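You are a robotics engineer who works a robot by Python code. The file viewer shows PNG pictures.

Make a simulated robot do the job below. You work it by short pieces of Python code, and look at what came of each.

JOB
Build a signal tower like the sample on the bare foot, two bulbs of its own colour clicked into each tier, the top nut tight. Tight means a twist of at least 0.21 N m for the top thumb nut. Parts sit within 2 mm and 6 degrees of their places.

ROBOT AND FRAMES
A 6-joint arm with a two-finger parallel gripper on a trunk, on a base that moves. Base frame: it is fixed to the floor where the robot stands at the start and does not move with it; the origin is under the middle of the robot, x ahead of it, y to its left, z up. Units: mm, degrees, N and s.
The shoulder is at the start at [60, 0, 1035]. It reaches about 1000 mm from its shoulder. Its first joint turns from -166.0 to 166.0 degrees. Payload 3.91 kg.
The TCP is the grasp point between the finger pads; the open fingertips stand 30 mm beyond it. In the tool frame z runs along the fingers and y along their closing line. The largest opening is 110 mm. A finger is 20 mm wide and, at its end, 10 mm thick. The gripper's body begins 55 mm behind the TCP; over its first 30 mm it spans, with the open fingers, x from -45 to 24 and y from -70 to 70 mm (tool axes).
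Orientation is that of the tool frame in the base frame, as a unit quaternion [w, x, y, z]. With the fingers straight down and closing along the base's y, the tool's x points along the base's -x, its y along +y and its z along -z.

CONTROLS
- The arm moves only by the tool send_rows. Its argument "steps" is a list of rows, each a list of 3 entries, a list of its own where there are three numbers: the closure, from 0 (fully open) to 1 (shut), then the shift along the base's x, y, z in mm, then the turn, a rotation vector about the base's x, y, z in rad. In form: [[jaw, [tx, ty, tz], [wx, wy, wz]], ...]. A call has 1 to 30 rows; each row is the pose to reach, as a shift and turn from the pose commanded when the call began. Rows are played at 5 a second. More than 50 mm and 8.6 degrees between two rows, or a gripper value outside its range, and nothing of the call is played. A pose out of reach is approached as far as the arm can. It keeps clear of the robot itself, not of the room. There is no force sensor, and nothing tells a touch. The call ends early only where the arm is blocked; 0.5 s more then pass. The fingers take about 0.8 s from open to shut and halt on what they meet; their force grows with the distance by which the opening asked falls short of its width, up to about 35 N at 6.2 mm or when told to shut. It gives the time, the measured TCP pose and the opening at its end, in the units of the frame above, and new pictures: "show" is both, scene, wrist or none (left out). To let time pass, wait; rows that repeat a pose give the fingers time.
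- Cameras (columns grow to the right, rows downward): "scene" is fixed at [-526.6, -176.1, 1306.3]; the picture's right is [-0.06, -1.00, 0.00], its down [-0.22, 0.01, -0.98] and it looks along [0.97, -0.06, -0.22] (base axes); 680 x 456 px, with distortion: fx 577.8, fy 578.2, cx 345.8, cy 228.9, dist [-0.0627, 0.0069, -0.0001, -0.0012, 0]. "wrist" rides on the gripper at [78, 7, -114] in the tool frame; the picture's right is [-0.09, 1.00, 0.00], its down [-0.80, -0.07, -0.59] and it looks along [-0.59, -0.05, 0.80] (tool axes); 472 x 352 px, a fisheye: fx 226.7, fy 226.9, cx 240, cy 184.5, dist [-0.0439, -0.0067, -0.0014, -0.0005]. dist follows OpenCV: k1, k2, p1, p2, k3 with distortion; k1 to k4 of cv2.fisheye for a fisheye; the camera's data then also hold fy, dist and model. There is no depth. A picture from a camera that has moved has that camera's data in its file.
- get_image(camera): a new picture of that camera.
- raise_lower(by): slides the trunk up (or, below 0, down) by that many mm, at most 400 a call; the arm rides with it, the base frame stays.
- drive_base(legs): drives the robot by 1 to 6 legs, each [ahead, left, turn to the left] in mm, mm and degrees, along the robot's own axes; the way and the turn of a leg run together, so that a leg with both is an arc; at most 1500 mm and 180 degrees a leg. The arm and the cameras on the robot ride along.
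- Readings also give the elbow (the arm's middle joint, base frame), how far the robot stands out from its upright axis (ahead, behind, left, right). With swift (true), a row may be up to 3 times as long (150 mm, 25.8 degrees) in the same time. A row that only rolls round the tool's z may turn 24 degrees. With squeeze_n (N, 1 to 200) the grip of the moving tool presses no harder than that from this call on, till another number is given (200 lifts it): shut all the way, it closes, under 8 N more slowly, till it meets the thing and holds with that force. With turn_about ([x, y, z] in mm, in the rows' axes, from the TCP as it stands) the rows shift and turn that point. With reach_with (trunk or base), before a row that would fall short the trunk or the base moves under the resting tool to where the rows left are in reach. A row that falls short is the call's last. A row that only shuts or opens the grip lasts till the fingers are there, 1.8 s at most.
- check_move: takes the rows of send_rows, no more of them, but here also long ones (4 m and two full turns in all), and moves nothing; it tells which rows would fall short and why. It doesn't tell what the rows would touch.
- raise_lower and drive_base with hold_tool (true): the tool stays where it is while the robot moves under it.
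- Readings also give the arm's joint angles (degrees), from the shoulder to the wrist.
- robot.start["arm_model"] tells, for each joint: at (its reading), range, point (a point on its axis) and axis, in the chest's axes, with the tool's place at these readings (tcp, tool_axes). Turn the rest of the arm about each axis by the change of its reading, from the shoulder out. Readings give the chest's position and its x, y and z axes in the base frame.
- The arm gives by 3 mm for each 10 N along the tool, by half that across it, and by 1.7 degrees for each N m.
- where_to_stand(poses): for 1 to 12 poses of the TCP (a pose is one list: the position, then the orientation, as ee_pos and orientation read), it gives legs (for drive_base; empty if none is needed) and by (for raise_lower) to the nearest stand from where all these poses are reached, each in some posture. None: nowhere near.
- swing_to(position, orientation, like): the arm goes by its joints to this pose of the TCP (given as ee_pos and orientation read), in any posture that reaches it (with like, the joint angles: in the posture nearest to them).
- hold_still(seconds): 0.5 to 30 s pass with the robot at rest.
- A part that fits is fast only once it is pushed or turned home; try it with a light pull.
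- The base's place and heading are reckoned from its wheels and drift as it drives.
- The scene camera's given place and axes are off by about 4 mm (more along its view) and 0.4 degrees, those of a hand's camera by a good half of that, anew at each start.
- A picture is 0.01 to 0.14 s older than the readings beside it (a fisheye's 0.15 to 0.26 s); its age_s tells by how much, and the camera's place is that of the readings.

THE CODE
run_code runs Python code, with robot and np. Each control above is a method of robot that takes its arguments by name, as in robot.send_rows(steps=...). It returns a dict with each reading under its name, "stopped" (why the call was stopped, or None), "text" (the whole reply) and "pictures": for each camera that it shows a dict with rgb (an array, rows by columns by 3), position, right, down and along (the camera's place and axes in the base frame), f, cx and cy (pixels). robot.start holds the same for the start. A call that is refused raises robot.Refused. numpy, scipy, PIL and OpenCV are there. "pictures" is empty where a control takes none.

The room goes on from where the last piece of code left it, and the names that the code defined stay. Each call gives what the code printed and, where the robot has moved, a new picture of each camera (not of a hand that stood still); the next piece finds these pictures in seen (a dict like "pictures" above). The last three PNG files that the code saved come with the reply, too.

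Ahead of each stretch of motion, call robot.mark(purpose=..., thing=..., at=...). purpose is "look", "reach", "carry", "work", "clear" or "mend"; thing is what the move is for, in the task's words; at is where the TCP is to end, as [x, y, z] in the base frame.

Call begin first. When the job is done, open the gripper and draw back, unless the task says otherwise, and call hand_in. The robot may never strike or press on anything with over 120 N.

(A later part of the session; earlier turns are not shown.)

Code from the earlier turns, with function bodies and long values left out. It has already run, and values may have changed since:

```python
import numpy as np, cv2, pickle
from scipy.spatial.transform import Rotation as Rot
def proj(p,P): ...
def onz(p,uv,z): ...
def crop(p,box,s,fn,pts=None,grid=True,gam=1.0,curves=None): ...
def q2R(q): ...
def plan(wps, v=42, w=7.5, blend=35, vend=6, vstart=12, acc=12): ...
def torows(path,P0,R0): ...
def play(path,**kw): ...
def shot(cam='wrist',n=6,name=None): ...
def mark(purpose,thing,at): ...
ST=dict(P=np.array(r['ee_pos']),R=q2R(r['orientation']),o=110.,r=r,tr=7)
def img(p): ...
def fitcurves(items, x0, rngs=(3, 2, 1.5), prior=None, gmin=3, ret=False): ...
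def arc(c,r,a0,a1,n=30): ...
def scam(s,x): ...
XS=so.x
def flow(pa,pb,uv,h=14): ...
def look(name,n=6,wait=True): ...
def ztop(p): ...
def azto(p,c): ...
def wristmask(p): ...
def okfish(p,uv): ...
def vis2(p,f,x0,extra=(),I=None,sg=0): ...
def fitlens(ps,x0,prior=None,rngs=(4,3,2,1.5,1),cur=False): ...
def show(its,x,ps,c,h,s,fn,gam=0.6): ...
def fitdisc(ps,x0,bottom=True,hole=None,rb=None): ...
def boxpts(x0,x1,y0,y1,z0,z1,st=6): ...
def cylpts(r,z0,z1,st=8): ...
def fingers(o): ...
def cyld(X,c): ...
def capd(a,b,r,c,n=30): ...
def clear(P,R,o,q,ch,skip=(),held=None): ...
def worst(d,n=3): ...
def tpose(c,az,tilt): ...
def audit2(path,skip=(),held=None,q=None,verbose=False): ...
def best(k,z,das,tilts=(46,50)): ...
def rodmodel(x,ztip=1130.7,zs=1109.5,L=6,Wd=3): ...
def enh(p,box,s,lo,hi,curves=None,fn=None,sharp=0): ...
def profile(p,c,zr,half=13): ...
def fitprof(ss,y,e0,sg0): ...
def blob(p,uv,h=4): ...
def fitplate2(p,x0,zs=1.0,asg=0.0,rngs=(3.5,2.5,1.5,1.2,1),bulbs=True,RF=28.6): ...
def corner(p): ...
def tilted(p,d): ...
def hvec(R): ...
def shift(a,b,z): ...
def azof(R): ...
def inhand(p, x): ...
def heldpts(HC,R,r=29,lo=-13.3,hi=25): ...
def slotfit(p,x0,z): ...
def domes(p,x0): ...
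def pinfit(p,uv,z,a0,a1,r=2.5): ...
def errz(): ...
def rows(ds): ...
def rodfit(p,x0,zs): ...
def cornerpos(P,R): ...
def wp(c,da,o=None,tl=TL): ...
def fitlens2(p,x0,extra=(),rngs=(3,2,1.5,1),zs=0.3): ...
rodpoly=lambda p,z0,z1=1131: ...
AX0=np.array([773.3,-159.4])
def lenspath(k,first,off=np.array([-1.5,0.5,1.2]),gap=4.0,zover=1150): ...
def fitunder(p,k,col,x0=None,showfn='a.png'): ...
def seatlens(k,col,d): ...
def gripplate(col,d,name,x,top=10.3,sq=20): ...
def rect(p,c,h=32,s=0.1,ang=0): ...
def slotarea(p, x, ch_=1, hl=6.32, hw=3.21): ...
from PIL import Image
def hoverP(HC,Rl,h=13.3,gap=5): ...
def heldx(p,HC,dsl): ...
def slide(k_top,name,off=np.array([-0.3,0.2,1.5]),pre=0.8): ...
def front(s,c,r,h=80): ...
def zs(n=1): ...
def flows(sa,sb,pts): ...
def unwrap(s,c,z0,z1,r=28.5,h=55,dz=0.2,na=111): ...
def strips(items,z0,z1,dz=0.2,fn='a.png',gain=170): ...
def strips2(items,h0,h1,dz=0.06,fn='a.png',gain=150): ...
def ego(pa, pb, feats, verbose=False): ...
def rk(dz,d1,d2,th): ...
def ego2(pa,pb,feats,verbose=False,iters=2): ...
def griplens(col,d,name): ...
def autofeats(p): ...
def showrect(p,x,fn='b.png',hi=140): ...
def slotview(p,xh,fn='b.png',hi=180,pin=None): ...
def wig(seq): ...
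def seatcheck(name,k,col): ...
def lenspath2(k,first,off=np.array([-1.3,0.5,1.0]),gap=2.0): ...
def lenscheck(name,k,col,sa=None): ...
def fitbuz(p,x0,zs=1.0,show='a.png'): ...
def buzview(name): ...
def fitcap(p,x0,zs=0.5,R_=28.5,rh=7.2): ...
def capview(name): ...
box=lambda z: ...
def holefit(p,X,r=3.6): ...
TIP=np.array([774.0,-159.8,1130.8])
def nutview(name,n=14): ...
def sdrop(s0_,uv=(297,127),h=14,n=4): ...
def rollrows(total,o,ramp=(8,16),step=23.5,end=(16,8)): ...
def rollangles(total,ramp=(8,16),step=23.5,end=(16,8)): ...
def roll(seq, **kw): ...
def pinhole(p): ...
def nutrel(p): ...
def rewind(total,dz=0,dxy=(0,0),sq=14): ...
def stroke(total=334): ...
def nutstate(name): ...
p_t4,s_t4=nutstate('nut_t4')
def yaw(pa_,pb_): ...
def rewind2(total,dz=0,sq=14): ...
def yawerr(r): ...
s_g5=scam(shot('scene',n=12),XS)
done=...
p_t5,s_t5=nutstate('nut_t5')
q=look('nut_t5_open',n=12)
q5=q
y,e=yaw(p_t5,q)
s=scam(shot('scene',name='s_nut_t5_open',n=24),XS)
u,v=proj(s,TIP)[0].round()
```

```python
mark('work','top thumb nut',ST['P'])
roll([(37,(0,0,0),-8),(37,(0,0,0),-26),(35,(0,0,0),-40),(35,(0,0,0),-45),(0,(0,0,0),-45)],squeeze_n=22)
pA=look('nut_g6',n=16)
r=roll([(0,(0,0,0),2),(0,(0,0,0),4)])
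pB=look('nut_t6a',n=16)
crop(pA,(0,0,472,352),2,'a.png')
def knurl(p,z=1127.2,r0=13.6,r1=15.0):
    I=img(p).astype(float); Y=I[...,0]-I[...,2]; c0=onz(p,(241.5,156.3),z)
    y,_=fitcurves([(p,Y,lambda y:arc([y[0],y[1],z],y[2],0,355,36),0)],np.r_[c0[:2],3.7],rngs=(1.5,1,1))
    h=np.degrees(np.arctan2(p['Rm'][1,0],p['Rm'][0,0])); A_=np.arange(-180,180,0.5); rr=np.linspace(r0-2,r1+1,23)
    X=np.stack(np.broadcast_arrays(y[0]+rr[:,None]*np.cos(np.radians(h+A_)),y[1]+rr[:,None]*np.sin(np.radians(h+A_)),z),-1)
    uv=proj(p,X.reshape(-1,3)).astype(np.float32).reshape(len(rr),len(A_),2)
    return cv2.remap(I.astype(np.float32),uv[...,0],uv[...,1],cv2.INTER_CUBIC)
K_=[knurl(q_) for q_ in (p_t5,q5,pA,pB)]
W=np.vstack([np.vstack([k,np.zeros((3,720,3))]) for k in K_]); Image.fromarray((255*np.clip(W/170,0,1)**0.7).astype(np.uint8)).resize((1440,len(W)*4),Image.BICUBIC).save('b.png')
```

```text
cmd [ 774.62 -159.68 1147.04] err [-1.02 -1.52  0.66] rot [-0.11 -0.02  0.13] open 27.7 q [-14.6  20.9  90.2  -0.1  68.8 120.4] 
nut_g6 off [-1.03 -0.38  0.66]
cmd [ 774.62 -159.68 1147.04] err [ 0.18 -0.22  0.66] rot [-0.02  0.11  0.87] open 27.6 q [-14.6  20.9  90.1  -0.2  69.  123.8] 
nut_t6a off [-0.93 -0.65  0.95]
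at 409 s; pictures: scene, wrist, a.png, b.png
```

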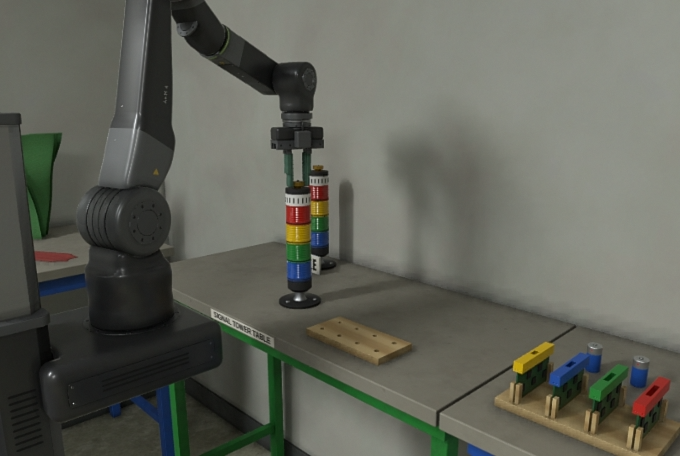

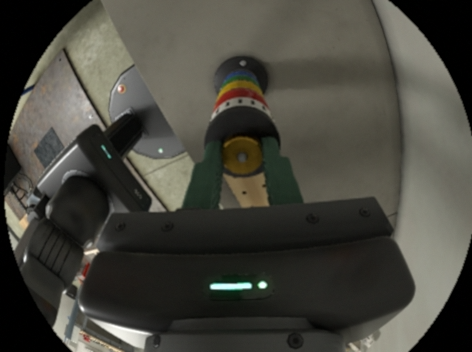

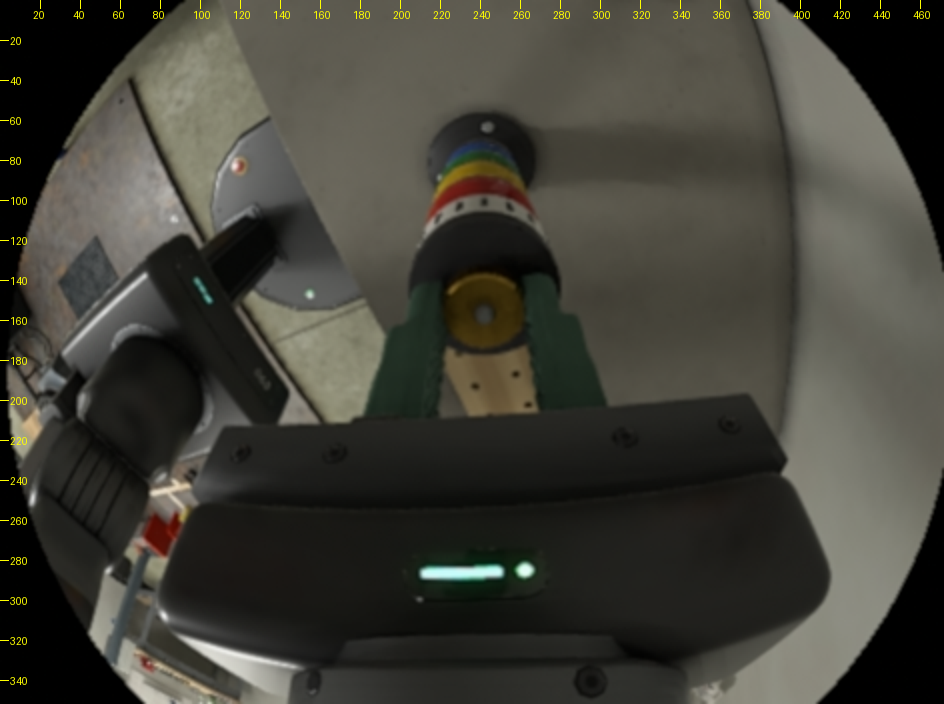

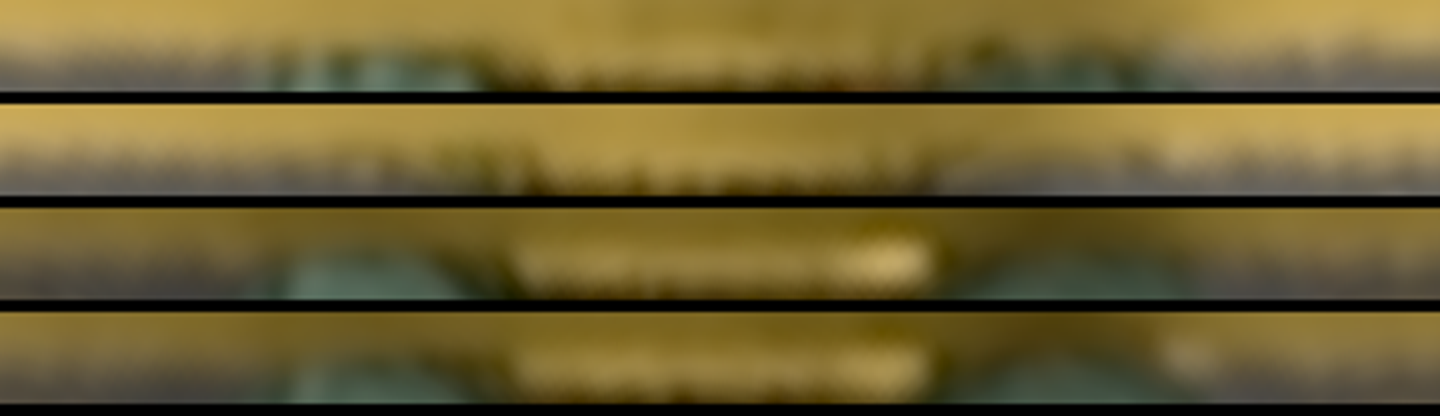

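```python
fT2=[((45,140),0,14),((65,55),0,9),((120,84),150,8),((90,108),0,7),((153,146),150,7),((150,168),0,8),((240,192),853,9),((257,190),853,8),((385,50),840,10),((395,130),840,10),((125,40),840,8),((243,64),850,6),((85,30),0,12)]
y,e=ego2(pA,pB,fT2); print(y,e,'lag',y[5]+4,'torque',(y[5]+4)/1.7)
```

```text
[ 0.15  0.28  0.13  0.04  0.16 -3.36] 3.5 lag 0.6400000000000001 torque 0.3764705882352942
at 409 s; pictures: none, as the robot has not moved
```

```python
r=roll([(0,(0,0,0),3),(0,(0,0,0),6),(0,(0,0,0),8)])
pC=look('nut_t6b',n=16)
y,e=ego2(pB,pC,[((u+0,v),z,h) for (u,v),z,h in fT2]); print(y,e,'lag change',y[5]+8)
mark('clear','top thumb nut',ST['P'])
roll([(44,(0,0,0),0)])
pD=look('nut_t6_open',n=16)
crop(pD,(0,0,472,352),2,'a.png')
X=[(onz(pA,uv,z),z,h) for uv,z,h in fT2]; fT3=[(tuple(proj(pC,x)[0].round().astype(int)),z,h) for x,z,h in X]
fT3=[f for f in fT3 if 20<f[0][0]<450 and 15<f[0][1]<198]
y,e=ego2(pC,pD,fT3); print(len(fT3),y,e,'torque held',-y[5]/1.7)
```

```text
cmd [ 774.62 -159.68 1147.04] err [ 0.28 -0.02  0.56] rot [ 0.01 -0.11  0.63] open 28.3 q [-14.6  20.9  90.2   0.1  68.8 131.9] 
nut_t6b off [-0.84 -0.41  0.24]
[-0.04  0.22  0.2  -0.   -0.31 -8.21] 3.76 lag change -0.21000000000000085
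cmd [ 774.62 -159.68 1147.04] err [-1.32 -0.02 -0.24] rot [ 0.11  0.01 -0.29] open 43.8 q [-14.5  20.9  90.2   0.   68.8 132.4] 
nut_t6_open off [-1.98 -0.36  0.18]
13 [-0.06 -0.39 -0.52  0.01  0.07 -0.49] 6.77 torque held 0.28823529411764703
at 412 s; pictures: scene, wrist, a.png
```

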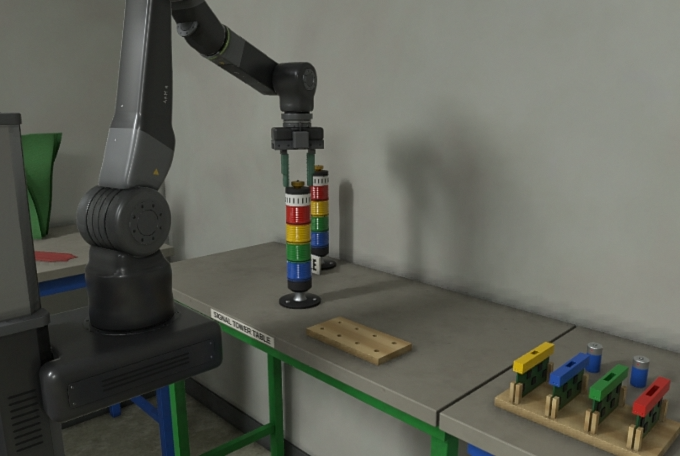

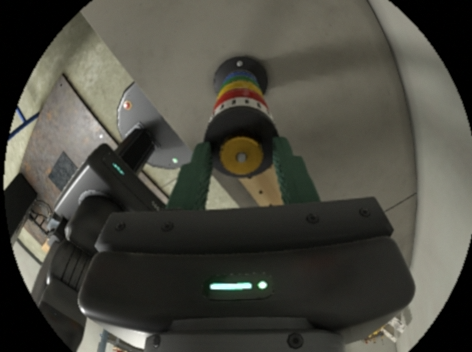

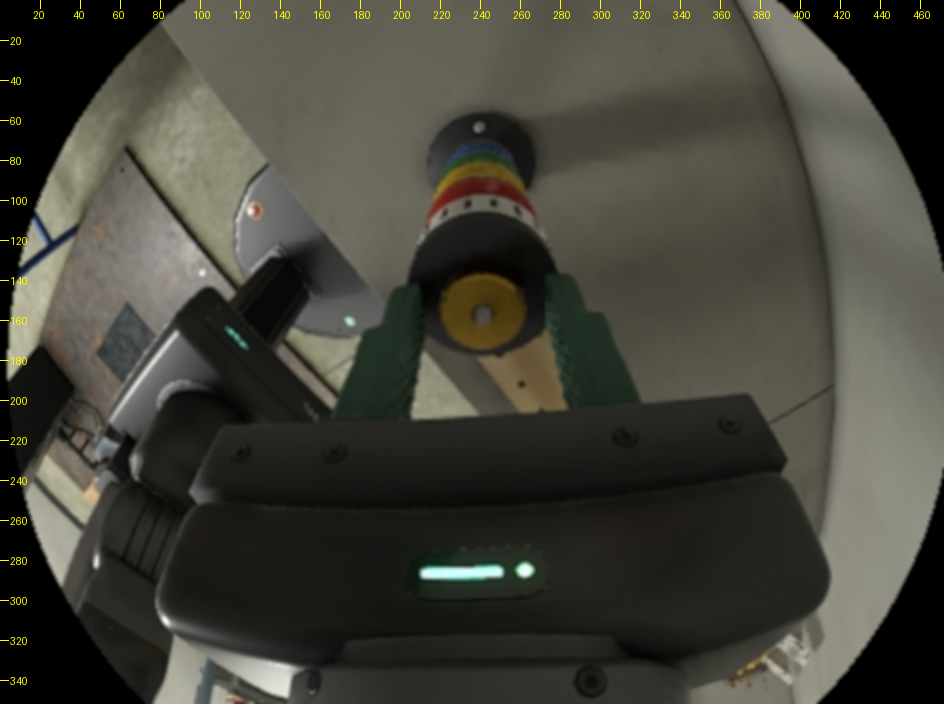

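```python
P0=ST['P'].copy(); R0=ST['R'].copy(); end=np.array([730,-95,1235.])
path=plan([(P0+[0,0,55],R0,60),(end,R0,80)],blend=30,vstart=8,vend=6)
print(len(path),audit2(path[1:]))
print(robot.check_move(steps=torows(path,P0,R0))['text'])
mark('clear','signal tower',end); play(path)
p=look('final',n=12); s=scam(shot('scene',name='s_final',n=30),XS)
strips([(s,(1078,-216)),(s,AX0+[0.3,-0.2])],880,1140,dz=0.25,fn='a.png',gain=210)
enh(s,(270,155,345,315),7,0,220,fn='b.png',sharp=0.4)
```

```text
rows 6 ok True [('tower', 30), ('wall', 246), ('sample', 249), ('sign', 323), ('board', 333)] qend [-19.   7.  92.   0.  81. 137.] max dq [1. 4. 3. 0. 5. 1.]
7 (True, np.float64(29.80380645119798), array([-18.8 ,   6.69,  92.06,   0.02,  81.25, 136.69]))
every row is in reach
t 414.2 cmd [ 730.  -95. 1235.] err [0.1 0.4 0.4] rot [-0.23 -0.02 -0.18] open 80.9 q [-19.    6.5  91.9  -0.1  81.4 137.1] chz 1111.2 
final off [-1.14 -1.17  1.39]
at 415 s; pictures: scene, wrist, a.png, b.png
```

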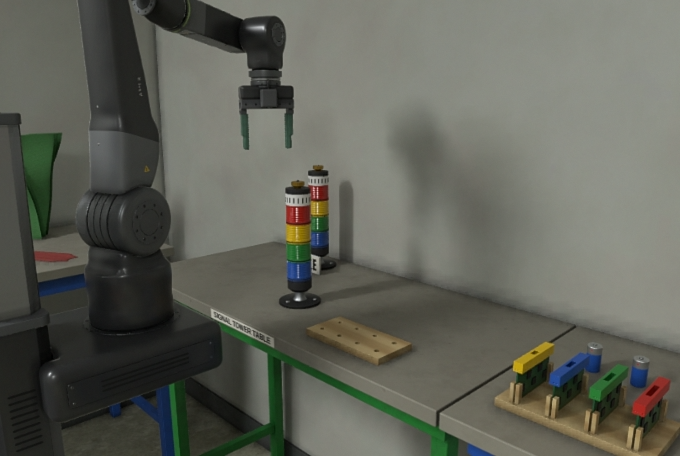

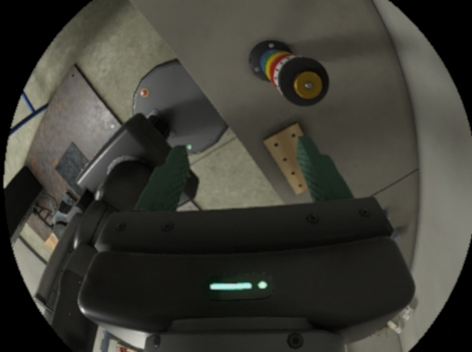

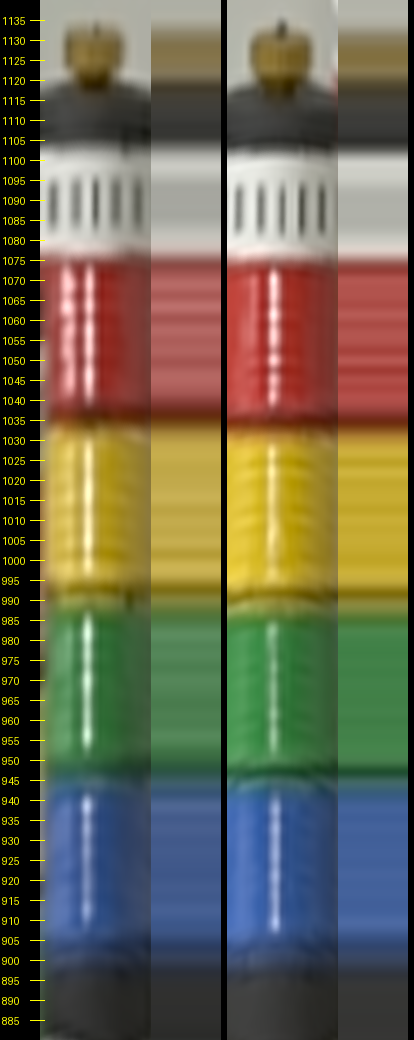

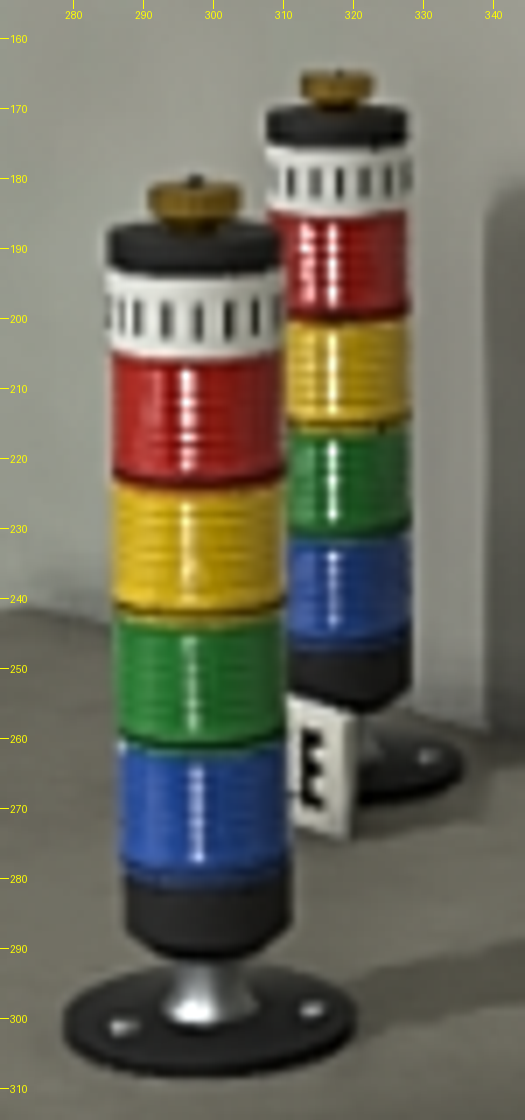

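```python
s00=robot.start['pictures']['scene']
flows(s00,s,[('board end',(398,345),10),('sample top',(320,172),6),('sample foot',(328,262),5),('sign',(317,268),4),('foot',(299,301),8),('other A',(532,365),14),('other B',(645,395),14),('cells',(595,355),8),('red thing',(52,257),10)])
Image.fromarray(np.vstack([np.asarray(s00['rgb']).astype(np.uint8)[140:456],np.clip(img(s),0,255).astype(np.uint8)[140:456]])).resize((1190,1106),Image.BICUBIC).save('a.png')
```

```text
board end [-0.25 -0.28]
sample top [ 0.02 -0.02]
sample foot [-0.01 -0.  ]
sign [-0.01 -0.02]
foot [0.26 0.  ]
other A [-0.04  0.05]
other B [-0.01 -0.03]
cells [-0.    0.02]
red thing [ 4.57 -5.86]
at 415 s; pictures: a.png
```

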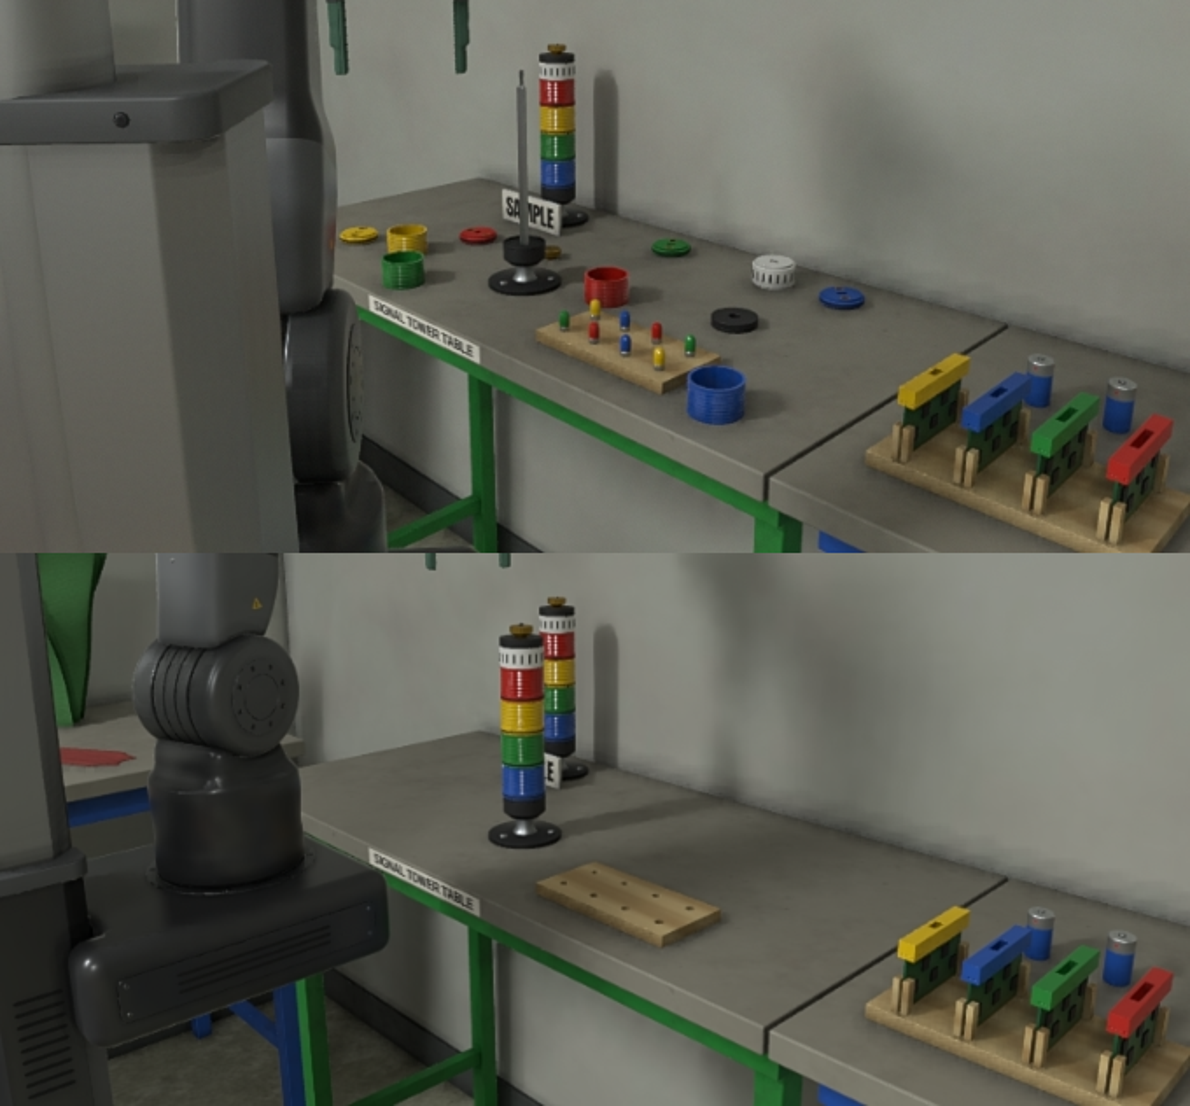

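Request:
hand_in()

```text
Handed in.
```

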